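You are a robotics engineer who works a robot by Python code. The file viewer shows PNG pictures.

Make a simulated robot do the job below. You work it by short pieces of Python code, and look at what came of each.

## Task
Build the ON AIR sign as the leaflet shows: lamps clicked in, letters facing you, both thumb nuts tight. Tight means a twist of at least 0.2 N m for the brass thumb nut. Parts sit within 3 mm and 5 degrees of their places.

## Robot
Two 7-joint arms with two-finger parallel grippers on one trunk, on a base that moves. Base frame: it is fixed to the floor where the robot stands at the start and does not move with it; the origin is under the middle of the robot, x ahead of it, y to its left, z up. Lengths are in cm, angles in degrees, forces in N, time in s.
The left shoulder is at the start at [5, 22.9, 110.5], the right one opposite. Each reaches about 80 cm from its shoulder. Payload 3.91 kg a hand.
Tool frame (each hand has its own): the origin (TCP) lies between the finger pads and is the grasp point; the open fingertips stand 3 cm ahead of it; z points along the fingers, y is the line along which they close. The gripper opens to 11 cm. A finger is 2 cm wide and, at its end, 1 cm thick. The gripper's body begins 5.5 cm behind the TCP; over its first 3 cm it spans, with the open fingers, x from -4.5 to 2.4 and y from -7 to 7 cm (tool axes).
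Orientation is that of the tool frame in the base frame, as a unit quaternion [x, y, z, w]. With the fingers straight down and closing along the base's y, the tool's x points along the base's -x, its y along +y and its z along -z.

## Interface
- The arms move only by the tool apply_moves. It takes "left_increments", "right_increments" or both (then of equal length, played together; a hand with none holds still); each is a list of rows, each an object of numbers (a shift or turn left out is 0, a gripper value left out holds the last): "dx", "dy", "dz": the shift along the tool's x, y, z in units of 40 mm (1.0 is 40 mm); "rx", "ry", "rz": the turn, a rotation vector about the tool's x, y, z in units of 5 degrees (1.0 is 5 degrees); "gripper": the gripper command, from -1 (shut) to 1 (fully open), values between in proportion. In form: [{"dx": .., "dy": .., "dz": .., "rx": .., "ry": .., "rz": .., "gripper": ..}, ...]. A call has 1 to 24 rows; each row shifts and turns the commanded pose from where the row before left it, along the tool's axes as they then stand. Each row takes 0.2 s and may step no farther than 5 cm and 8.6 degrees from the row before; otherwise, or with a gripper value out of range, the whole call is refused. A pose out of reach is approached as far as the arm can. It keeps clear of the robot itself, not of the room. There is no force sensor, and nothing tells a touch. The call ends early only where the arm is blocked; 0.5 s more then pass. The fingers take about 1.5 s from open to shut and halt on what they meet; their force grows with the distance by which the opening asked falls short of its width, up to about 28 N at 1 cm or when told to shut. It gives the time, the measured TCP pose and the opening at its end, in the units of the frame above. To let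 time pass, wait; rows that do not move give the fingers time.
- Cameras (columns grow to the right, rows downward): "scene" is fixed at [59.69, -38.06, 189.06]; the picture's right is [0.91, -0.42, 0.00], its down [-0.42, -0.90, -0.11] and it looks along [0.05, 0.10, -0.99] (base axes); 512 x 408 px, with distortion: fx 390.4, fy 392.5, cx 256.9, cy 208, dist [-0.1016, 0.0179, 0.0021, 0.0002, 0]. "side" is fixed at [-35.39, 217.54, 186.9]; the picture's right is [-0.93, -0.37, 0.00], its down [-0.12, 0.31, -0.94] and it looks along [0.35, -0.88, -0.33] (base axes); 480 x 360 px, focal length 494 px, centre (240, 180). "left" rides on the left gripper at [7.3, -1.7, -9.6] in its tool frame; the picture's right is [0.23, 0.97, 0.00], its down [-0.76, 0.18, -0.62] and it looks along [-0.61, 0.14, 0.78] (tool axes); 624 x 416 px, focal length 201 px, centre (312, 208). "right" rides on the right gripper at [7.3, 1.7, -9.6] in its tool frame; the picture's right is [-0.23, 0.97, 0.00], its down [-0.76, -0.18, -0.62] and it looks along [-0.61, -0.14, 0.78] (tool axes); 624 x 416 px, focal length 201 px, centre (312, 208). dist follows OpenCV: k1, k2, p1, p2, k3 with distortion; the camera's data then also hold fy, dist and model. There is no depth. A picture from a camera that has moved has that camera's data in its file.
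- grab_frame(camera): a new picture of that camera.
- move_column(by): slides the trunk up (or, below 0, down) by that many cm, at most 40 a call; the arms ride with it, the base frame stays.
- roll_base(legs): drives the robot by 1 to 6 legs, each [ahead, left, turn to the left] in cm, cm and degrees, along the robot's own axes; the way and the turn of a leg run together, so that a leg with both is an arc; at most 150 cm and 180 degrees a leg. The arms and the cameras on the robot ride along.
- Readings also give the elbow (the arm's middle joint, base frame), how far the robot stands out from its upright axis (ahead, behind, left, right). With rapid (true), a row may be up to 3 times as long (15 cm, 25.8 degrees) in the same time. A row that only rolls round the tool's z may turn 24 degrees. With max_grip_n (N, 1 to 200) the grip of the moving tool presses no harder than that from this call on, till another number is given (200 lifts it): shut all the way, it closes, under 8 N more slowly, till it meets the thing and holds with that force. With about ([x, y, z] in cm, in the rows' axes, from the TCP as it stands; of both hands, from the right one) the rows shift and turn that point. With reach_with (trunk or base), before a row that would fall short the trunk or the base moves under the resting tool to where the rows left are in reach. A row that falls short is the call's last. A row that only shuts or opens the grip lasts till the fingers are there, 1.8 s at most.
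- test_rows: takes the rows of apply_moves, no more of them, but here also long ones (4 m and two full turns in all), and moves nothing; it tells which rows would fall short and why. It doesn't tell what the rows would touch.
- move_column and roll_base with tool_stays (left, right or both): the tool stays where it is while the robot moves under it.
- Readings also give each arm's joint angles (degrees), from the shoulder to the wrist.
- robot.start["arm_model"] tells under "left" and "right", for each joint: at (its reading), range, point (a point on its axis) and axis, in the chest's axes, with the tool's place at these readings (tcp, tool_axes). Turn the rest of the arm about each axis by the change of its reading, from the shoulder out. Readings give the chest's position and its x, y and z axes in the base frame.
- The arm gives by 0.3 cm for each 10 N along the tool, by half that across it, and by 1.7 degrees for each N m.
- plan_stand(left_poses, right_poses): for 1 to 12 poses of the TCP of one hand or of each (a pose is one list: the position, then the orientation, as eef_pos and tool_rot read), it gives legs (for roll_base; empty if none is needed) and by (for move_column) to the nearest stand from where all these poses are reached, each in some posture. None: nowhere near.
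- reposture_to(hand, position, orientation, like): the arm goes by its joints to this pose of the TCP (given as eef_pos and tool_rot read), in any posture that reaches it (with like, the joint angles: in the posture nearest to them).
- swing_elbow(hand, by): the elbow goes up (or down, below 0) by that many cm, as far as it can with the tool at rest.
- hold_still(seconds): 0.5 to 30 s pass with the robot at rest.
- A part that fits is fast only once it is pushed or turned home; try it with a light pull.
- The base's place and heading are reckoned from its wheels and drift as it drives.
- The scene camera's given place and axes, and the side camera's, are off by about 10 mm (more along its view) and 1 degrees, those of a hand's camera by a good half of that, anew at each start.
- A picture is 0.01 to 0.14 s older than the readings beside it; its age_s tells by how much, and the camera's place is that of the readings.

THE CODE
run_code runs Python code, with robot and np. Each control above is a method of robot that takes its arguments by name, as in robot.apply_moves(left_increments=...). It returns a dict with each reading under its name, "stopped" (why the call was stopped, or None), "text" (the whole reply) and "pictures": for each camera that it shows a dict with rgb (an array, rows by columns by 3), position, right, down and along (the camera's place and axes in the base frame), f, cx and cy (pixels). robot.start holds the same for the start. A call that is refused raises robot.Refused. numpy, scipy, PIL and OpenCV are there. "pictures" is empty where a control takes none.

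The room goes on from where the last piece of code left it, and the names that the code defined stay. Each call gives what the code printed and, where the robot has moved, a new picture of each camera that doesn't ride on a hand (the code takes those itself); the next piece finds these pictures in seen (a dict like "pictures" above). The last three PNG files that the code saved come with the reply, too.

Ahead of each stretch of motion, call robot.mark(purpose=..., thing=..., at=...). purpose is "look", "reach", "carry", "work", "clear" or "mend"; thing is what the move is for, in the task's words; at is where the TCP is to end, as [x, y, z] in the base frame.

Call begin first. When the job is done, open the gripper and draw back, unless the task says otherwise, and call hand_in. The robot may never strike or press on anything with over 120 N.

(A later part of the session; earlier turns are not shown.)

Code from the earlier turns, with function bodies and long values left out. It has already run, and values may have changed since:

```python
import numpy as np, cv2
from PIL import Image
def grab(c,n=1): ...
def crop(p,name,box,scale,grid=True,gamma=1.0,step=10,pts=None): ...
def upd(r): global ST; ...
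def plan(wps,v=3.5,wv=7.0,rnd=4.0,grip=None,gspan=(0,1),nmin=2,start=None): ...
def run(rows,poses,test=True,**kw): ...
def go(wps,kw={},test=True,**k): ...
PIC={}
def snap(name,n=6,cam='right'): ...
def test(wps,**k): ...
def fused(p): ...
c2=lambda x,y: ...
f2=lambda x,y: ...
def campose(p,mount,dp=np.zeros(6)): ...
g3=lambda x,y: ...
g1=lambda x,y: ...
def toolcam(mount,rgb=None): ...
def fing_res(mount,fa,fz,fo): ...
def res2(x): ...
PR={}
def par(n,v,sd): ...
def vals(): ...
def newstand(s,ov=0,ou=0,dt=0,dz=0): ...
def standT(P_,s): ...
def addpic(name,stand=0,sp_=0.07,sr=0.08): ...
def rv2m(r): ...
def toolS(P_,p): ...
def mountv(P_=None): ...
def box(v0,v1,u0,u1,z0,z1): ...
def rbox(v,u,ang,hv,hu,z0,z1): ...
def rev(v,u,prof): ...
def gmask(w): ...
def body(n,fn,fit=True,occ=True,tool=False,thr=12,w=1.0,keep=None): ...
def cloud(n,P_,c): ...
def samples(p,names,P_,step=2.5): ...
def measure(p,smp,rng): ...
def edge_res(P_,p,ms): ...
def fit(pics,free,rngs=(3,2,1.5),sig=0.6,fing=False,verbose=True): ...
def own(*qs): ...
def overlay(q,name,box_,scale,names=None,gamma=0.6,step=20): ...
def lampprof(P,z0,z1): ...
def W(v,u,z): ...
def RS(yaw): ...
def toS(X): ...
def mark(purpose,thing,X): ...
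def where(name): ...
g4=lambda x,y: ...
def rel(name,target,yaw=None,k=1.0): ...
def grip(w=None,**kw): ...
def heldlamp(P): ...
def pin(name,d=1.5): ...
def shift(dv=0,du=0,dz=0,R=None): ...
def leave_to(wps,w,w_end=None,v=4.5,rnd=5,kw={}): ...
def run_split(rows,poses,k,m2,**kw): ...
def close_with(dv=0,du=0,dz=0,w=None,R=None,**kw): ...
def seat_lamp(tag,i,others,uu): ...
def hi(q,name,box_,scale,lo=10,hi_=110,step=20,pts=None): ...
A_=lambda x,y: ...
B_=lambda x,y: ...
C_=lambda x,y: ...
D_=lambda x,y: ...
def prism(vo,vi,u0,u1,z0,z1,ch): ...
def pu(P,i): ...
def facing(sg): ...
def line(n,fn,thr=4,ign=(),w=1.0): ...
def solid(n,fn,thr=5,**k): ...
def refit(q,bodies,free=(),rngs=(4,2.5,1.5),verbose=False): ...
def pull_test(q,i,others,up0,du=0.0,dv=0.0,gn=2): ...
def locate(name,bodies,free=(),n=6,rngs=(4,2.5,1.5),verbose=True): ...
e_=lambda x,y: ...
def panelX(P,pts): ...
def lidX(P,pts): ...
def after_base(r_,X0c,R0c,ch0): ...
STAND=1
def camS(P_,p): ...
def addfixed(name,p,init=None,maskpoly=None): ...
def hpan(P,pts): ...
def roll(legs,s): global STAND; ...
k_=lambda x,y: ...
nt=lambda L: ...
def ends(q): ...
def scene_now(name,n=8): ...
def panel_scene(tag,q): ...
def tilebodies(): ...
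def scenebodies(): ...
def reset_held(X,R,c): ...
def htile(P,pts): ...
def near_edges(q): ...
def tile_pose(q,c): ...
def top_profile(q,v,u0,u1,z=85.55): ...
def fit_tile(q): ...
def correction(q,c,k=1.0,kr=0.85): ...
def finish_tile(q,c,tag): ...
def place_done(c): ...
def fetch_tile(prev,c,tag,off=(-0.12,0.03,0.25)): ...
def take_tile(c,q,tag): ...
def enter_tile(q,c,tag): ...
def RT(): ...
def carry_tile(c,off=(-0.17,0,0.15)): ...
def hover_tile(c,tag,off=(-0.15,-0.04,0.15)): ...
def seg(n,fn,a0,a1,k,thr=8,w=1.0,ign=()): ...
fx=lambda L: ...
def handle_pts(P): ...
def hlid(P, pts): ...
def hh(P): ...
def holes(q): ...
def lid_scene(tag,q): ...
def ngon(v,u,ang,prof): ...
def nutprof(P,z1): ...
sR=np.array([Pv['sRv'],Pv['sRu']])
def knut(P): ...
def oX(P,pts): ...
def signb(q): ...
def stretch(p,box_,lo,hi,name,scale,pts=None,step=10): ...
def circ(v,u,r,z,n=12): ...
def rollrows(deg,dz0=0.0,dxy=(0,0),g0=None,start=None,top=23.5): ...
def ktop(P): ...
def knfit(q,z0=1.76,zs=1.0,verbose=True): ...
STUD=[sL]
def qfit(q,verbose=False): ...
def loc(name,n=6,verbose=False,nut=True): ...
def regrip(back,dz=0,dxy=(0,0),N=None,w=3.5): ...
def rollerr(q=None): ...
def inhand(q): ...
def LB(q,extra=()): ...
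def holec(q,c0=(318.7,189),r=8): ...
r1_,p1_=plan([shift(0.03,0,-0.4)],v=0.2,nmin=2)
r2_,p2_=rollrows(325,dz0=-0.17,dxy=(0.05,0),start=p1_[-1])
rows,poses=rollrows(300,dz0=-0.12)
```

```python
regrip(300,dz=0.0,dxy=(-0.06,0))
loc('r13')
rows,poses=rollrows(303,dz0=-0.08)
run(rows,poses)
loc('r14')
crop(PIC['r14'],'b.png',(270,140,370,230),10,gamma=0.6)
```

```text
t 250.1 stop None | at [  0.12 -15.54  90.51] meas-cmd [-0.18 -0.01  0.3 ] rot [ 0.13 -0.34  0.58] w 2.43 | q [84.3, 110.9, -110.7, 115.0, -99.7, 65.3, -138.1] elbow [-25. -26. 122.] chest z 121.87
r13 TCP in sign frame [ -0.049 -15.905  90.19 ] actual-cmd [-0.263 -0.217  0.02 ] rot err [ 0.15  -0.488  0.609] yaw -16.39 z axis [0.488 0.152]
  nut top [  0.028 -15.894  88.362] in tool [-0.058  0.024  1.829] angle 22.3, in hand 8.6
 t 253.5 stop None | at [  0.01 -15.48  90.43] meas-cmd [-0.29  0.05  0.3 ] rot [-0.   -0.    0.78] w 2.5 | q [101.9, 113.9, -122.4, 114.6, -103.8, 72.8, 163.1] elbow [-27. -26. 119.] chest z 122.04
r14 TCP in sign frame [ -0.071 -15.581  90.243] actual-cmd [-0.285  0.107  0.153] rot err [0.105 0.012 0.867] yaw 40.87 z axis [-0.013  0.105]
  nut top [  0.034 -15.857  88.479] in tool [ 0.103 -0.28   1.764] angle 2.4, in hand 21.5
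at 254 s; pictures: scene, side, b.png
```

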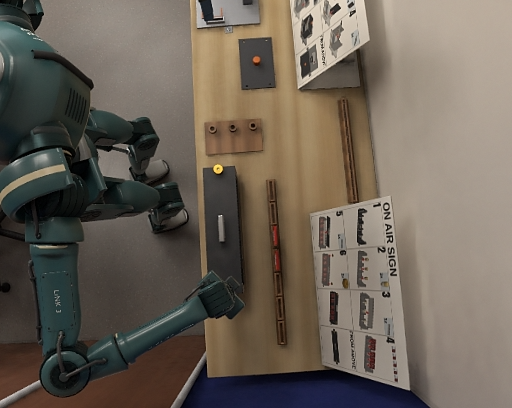

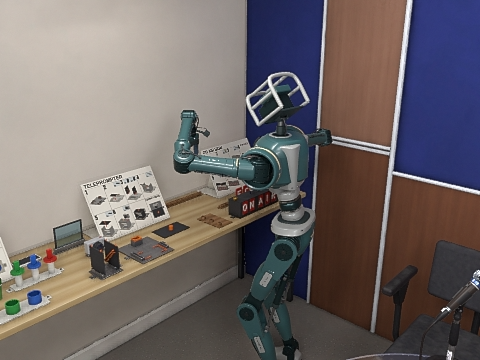

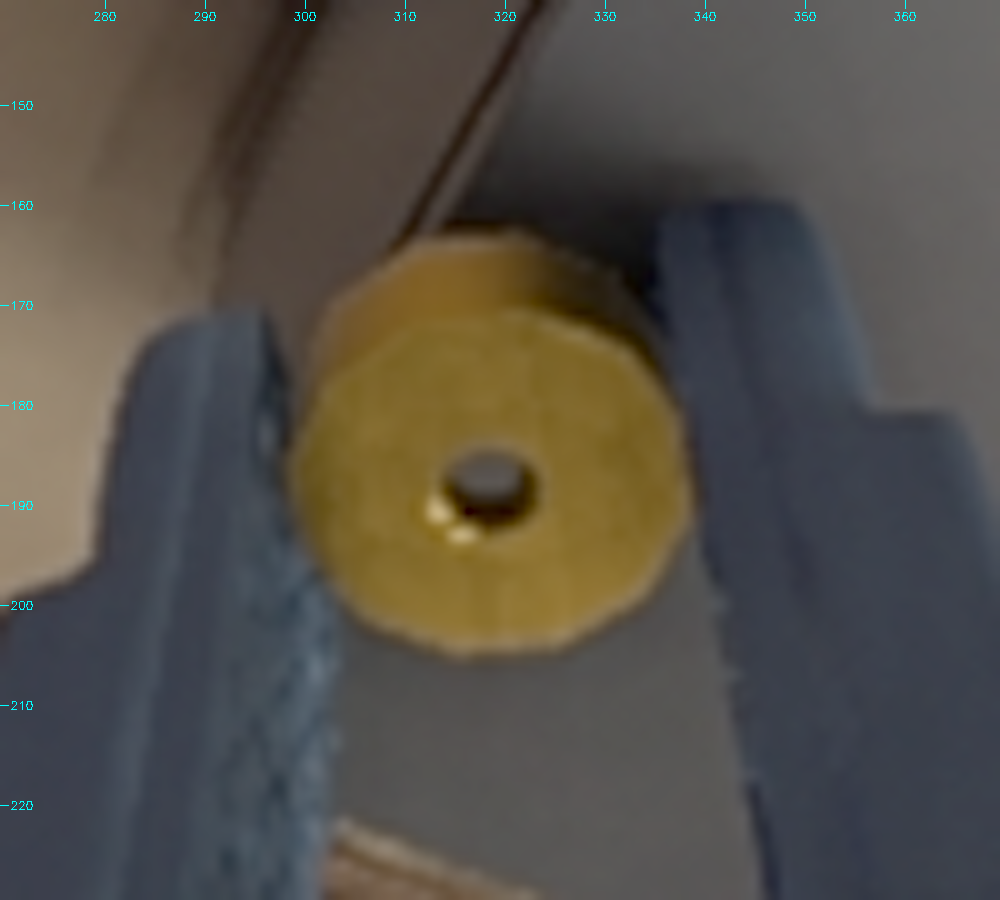

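```python
def refit2(q,src,extra=()):
    for i in range(6): PR[f'{q}_{i}'][0]=PR[f'{src}_{i}'][0]
    fit({q:LB(q,['knut'])+list(extra)},own(q),rngs=(3,2,1.5),verbose=False); return where(q)
body('tabR',lambda P:rev(P['Wv'],P['Wu'],[(0.01,78)]),fit=False,occ=False) if False else None
PR['Qv'][0],PR['Qu'][0]=0.03,-15.86
tiles_=[]
for q in ['m14','m18','m22','m23','m24','r10','r12','r13','r14']:
    a=crop(PIC[q],'t.png',(296,160,342,210),6,grid=False,gamma=0.6); cv2.putText(a,q,(4,16),0,0.6,(0,255,255),1); tiles_.append(a)
tiles_.append(np.zeros_like(tiles_[0]))
Image.fromarray(np.vstack([np.hstack(tiles_[:5]),np.hstack(tiles_[5:])])).save('a.png')
for q in ['m14','m18','m22','m23','m24','r10','r12','r13','r14']:
    im=PIC[q]['rgb'].astype(float); 
    print(q,'B',np.round(im[180:199,318:320,2].mean(1)).astype(int))
    print(q,'R',np.round(im[180:199,318:320,0].mean(1)).astype(int))
overlay('r14','b.png',(0,0,624,300),2,names=LB('r14',['qnut','qtop','qhole']))
```

```text
m14 B [ 11  11  40  46  56  62 114 127 131  62   4   1   0   0  20  65  66  60  59]
m14 R [ 87  97 138 148 144 116 140 138 139  72  21  24  24  42 116 197 217 216 216]
m18 B [ 10  36  42  54  64 111 120 120 104  43   2   0   0  20  76  68  58  57  60]
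m18 R [ 90 127 136 132 111 133 132 130 112  56  22  24  32 114 208 222 218 220 223]
m22 B [13 12 14 16 20 20 28 34 48 65 71 62 28  5  0  0  6 36 36]
m22 R [ 72  73  78  82  88  88  87  76  70  74  76  70  40  22  22  26  64 115 128]
m23 B [12 12 12 17 30 44 54 58 59 42 15  2  0  0 10 26 26 20 24]
m23 R [ 70  72  72  74  74  69  64  64  64  52  30  24  24  33  66  95 102 100 106]
m24 B [ 41  40  51  60  75 113 182 200 206 208 140  49   0   3  44  97 108  98  95]
m24 R [178 182 200 208 204 200 224 216 214 216 149  64  22  50 127 206 233 232 232]
r10 B [13 17 22  6  5 11  6  1  0  0  0  4 24 17 13 12 14 14 14]
r10 R [76 76 70 39 24 24 18 14 14 14 21 54 88 88 85 82 84 84 86]
r12 B [12 15 22 30 22 25 30 25  8  2  0  0 10 22 18 14 14 14 14]
r12 R [78 80 80 74 48 39 40 38 24 22 24 35 70 93 92 86 86 87 88]
r13 B [11 11 12 16 24 16 17 22 19  7  2  0  0  8 11 10  7  8  8]
r13 R [66 66 64 66 61 38 28 28 28 22 21 22 30 51 61 60 57 56 58]
r14 B [16 14 15 21 31 26 30 36 36 16  0  0  0 11 24 18 12 14 14]
r14 R [88 84 84 82 78 52 44 44 44 26 14 14 32 72 97 94 88 88 90]
at 254 s; pictures: t.png, a.png, b.png
```

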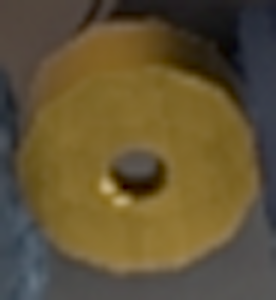

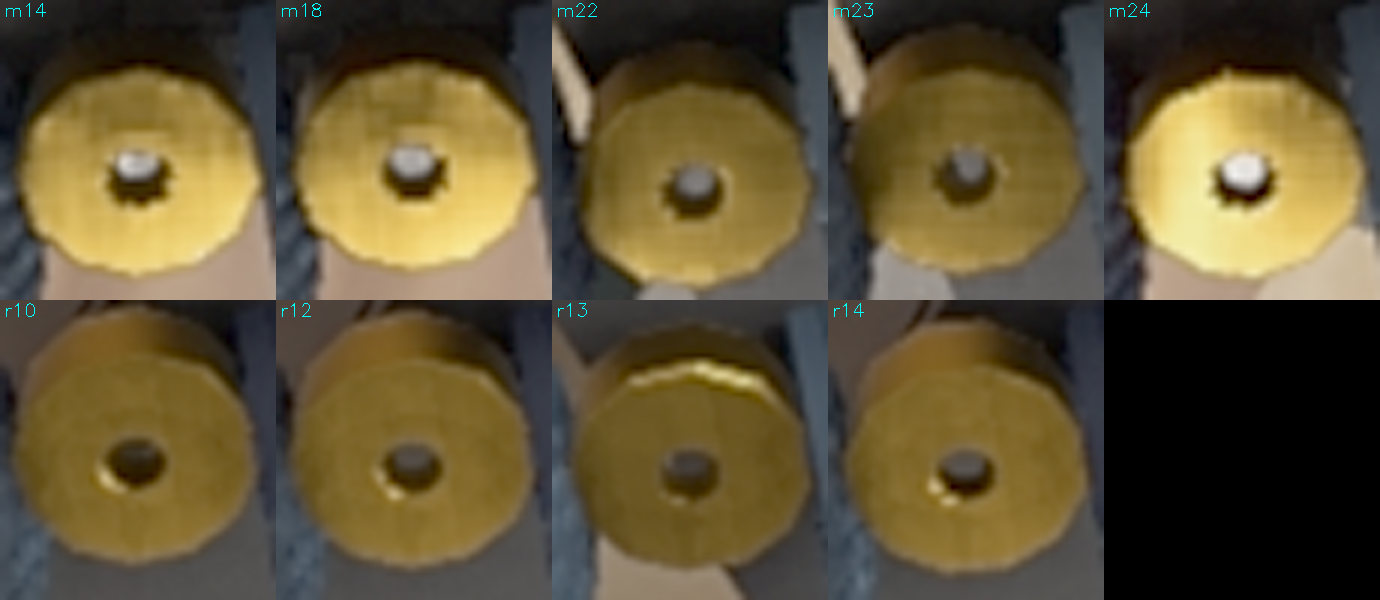

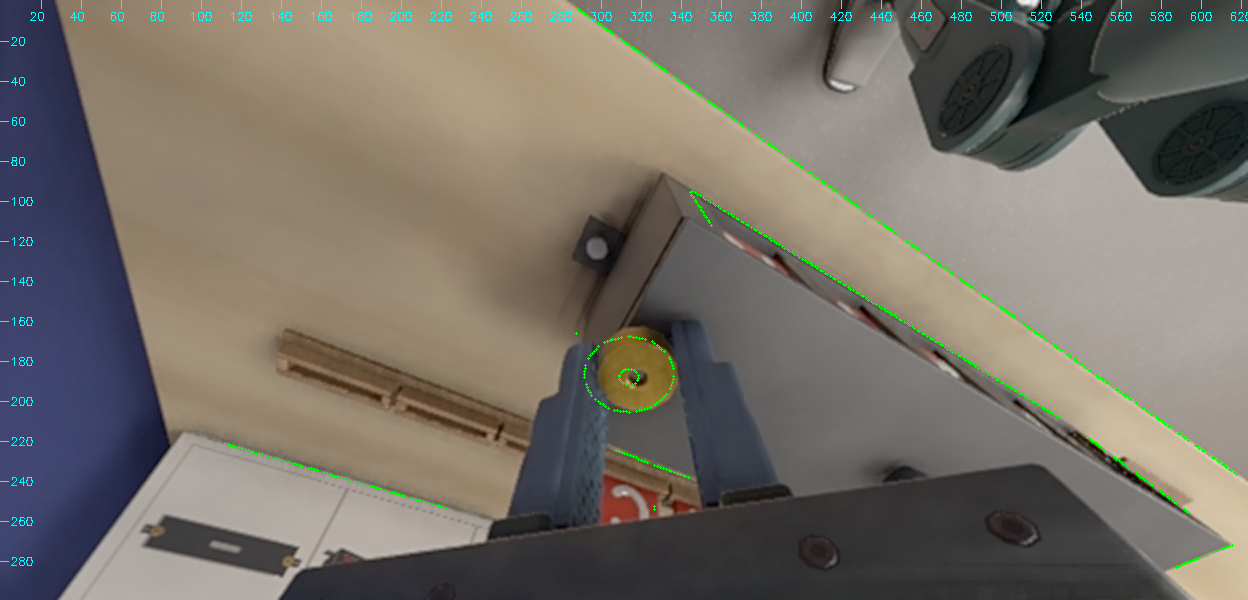

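```python
loc('r15',n=10,nut=False)
e0=rollerr()
mark('clear','brass thumb nut',shift(0,0,14)[0])
grip(4.0)
loc('r16',n=10,nut=False)
print('spring-back: picture',rollerr('r15')-rollerr('r16'),'readings',e0-rollerr())
crop(PIC['r15'],'a.png',(270,140,370,230),10,gamma=0.6)
crop(PIC['r16'],'b.png',(270,140,370,230),10,gamma=0.6)
```

```text
r15 TCP in sign frame [ -0.031 -15.838  90.357] actual-cmd [-0.244 -0.15   0.267] rot err [0.058 0.173 0.874] yaw 40.87 z axis [-0.174  0.057]
 t 254.2 stop None | at [  0.32 -15.8   90.33] meas-cmd [ 0.02 -0.27  0.2 ] rot [-0.18 -0.37  0.2 ] w 3.85 | q [102.0, 113.7, -122.3, 114.2, -103.9, 72.7, 163.4] elbow [-27. -25. 119.] chest z 122.06
r16 TCP in sign frame [  0.235 -16.248  90.392] actual-cmd [ 0.022 -0.559  0.302] rot err [-0.131 -0.114  0.271] yaw 40.27 z axis [ 0.114 -0.131]
spring-back: picture 0.6033512490048916 readings 0.5842735528201264
at 254 s; pictures: scene, side, a.png, b.png
```

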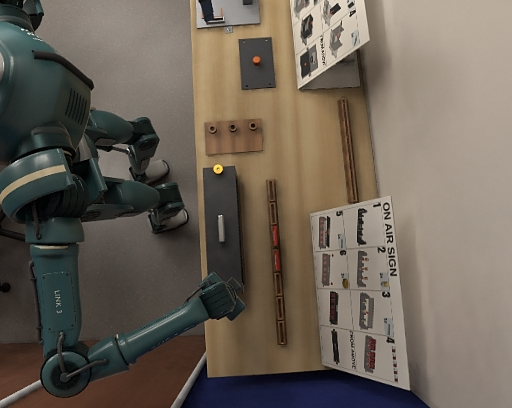

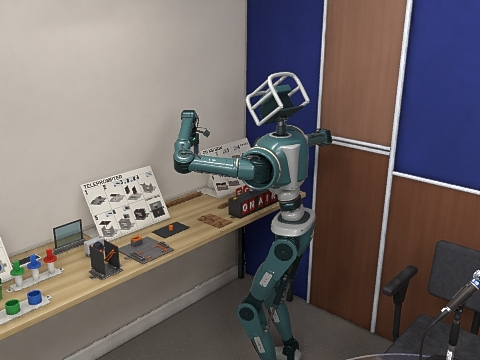

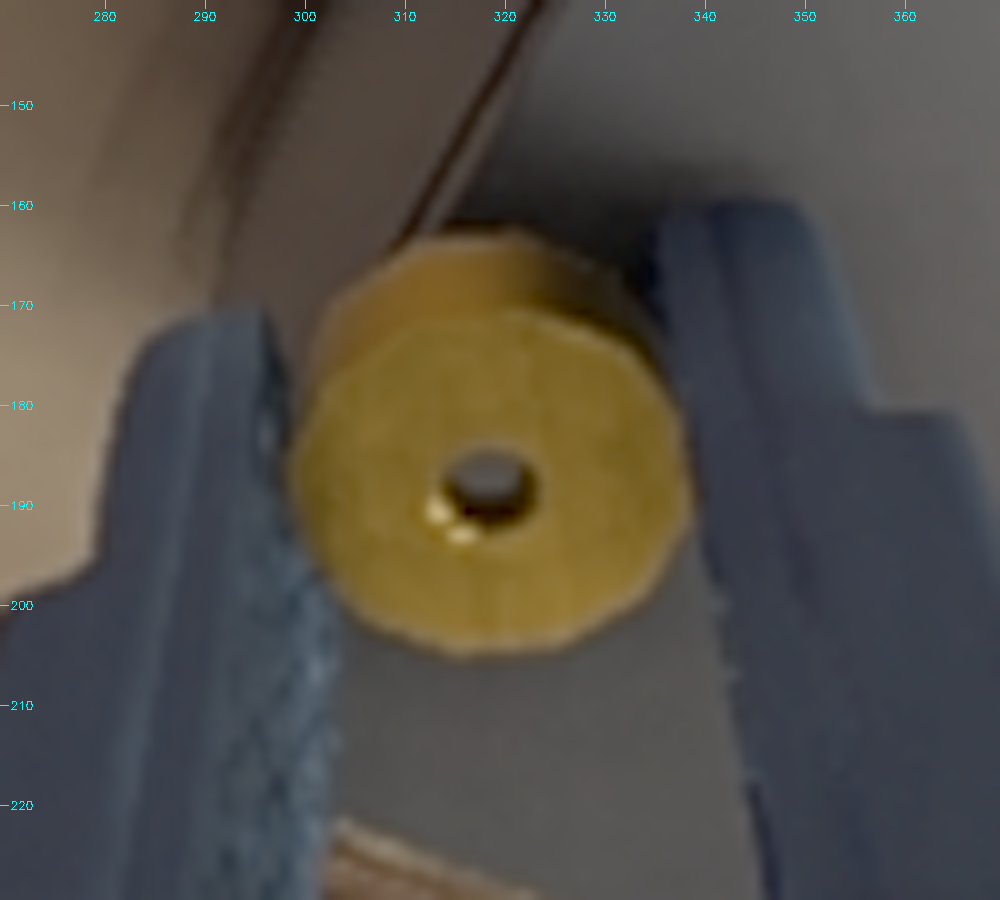

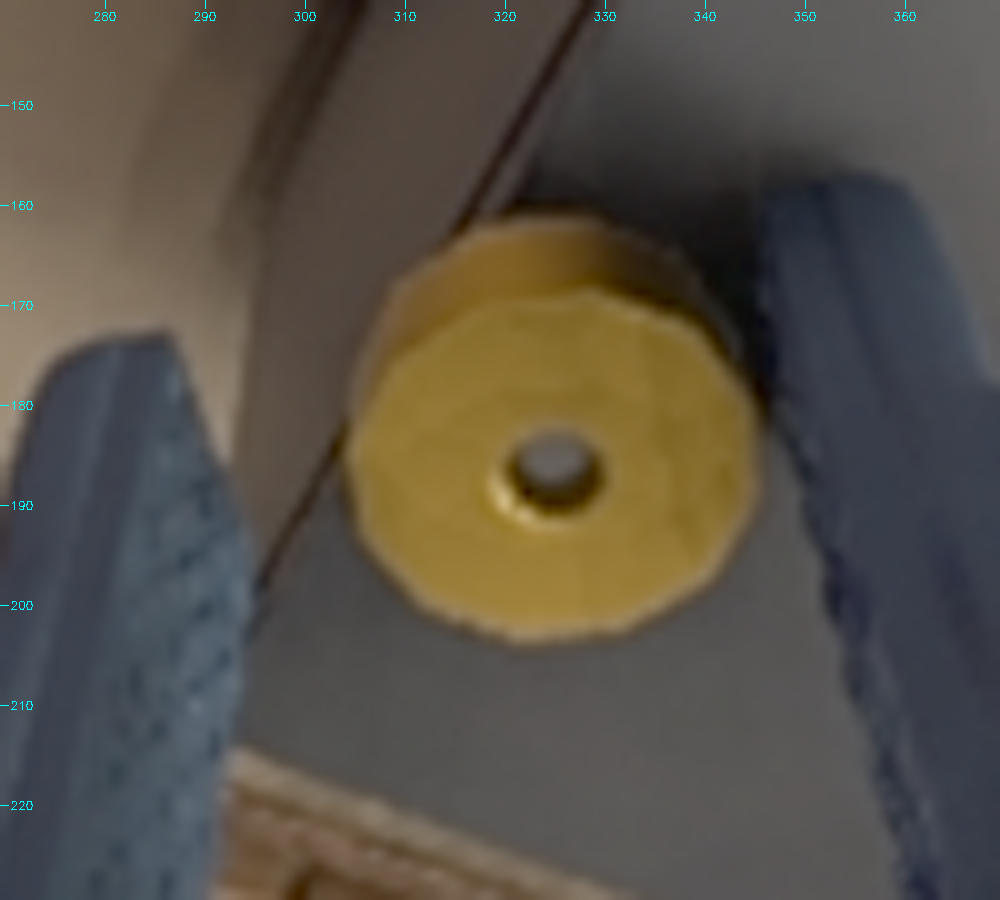

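```python
wps=[shift(-0.15,0.2,4.0),(W(-7.0,-13.0,104.0),RS(55))]
test(wps)
mark('clear','ON AIR sign',wps[-1][0])
go(wps,v=3.2,rnd=2.0,grip=1.0,gspan=(0,0.9))
snap('f1',8); addpic('f1',STAND,sp_=0.2)
crop(PIC['f1'],'a.png',(0,0,624,416),2,gamma=0.7,step=50)
sd=grab('side',8); crop(sd,'b.png',(190,170,300,240),10,gamma=0.8)
sc=grab('scene',8); crop(sc,'c.png',(170,20,430,390),3.2,gamma=0.8,step=20)
```

```text
every row is in reach
 t 256.2 stop None | at [ -7.14 -12.9  104.3 ] meas-cmd [-0.2   0.01  0.26] rot [ 0.14 -0.18  0.22] w 11.02 | q [100.5, 129.3, -92.9, 135.8, -90.9, 98.1, 151.2] elbow [-35. -25. 119.] chest z 122.2
at 256 s; pictures: scene, side, a.png, b.png, c.png
```

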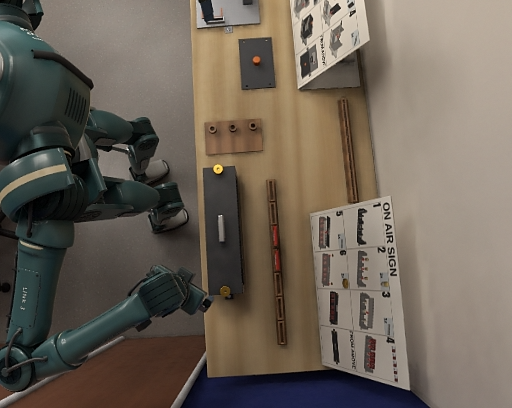

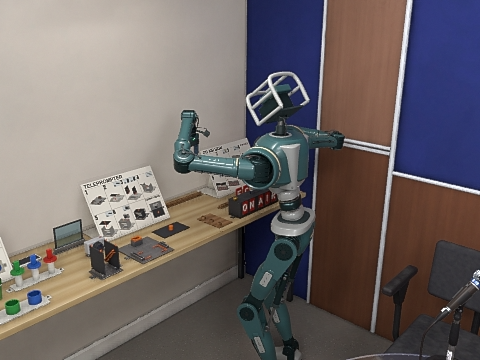

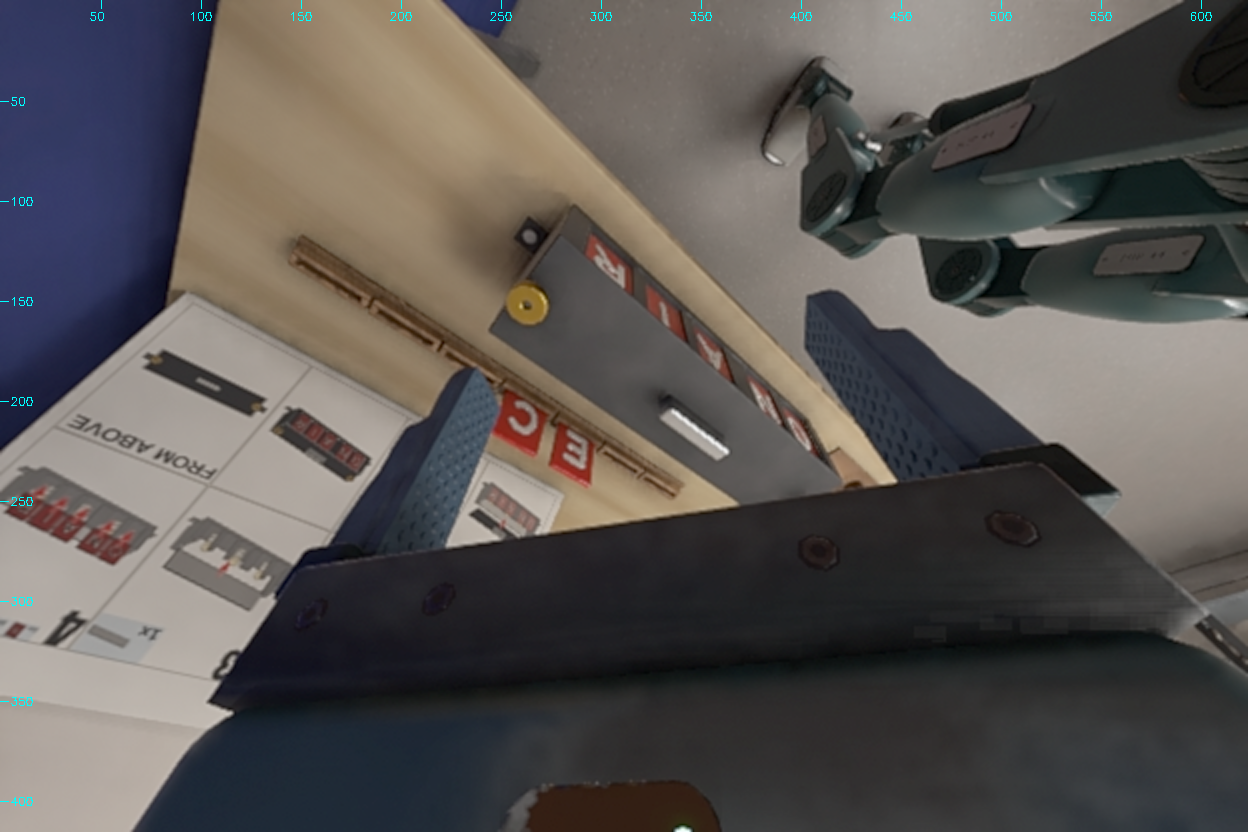

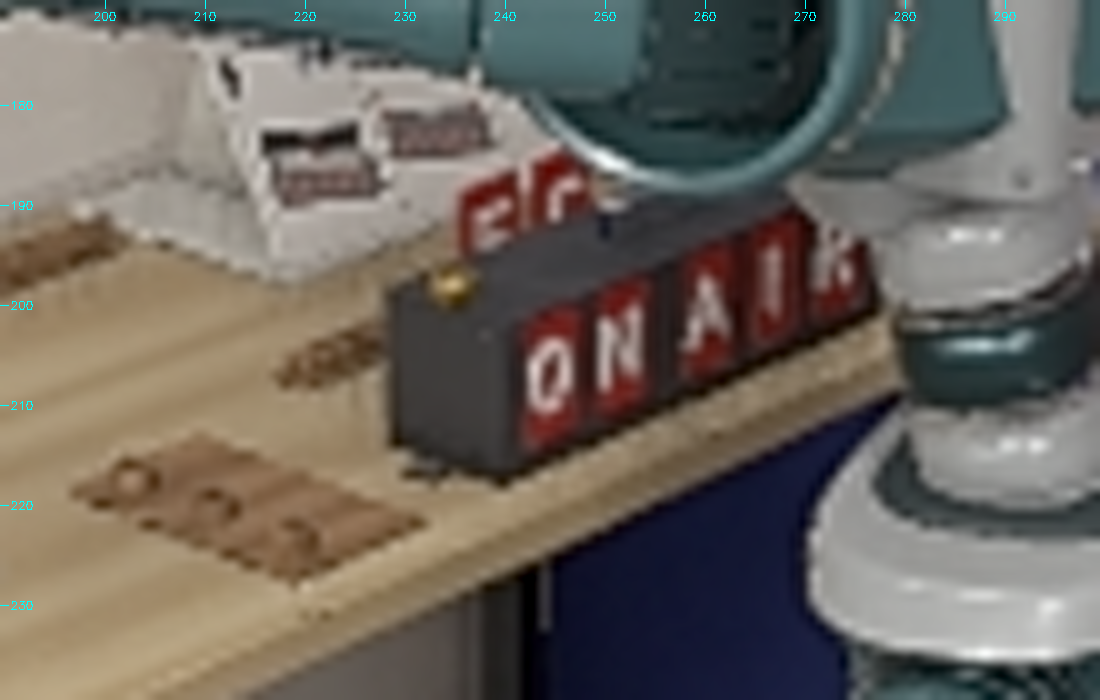

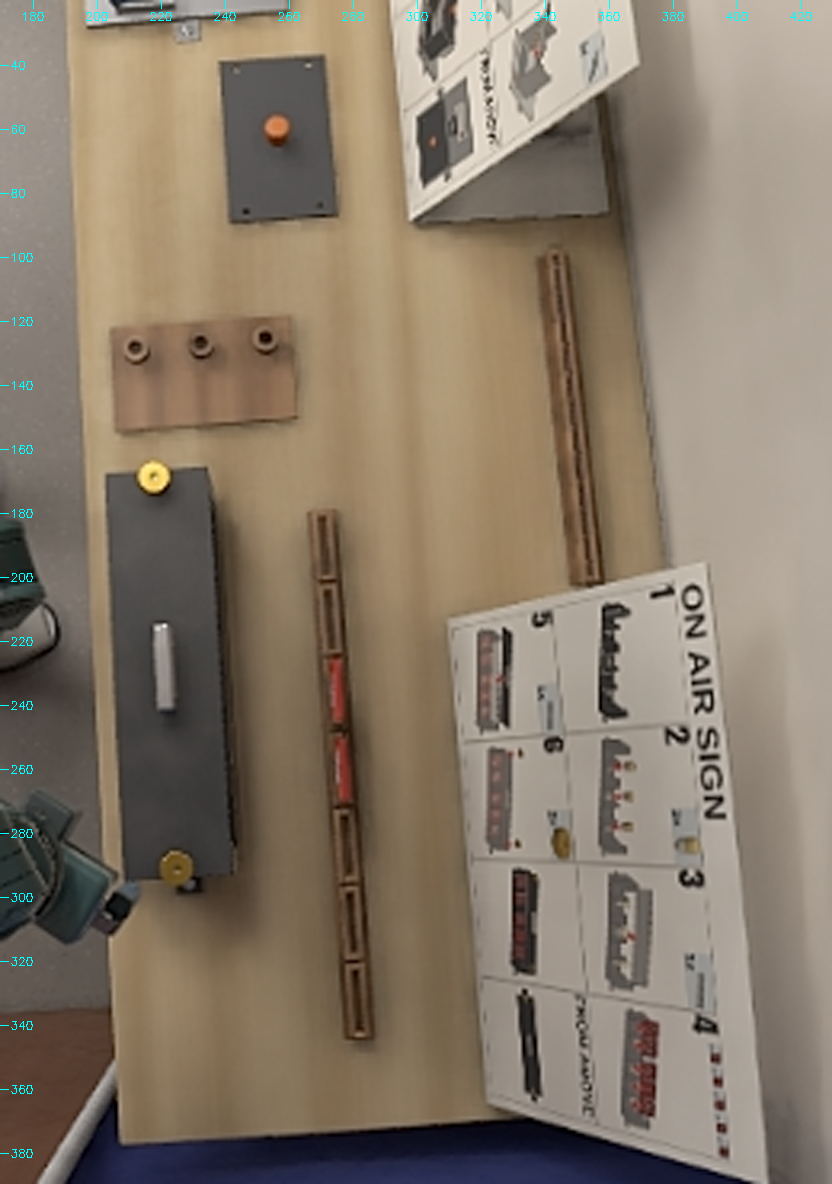

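Request:
hand_in()

```text
Handed in.
```

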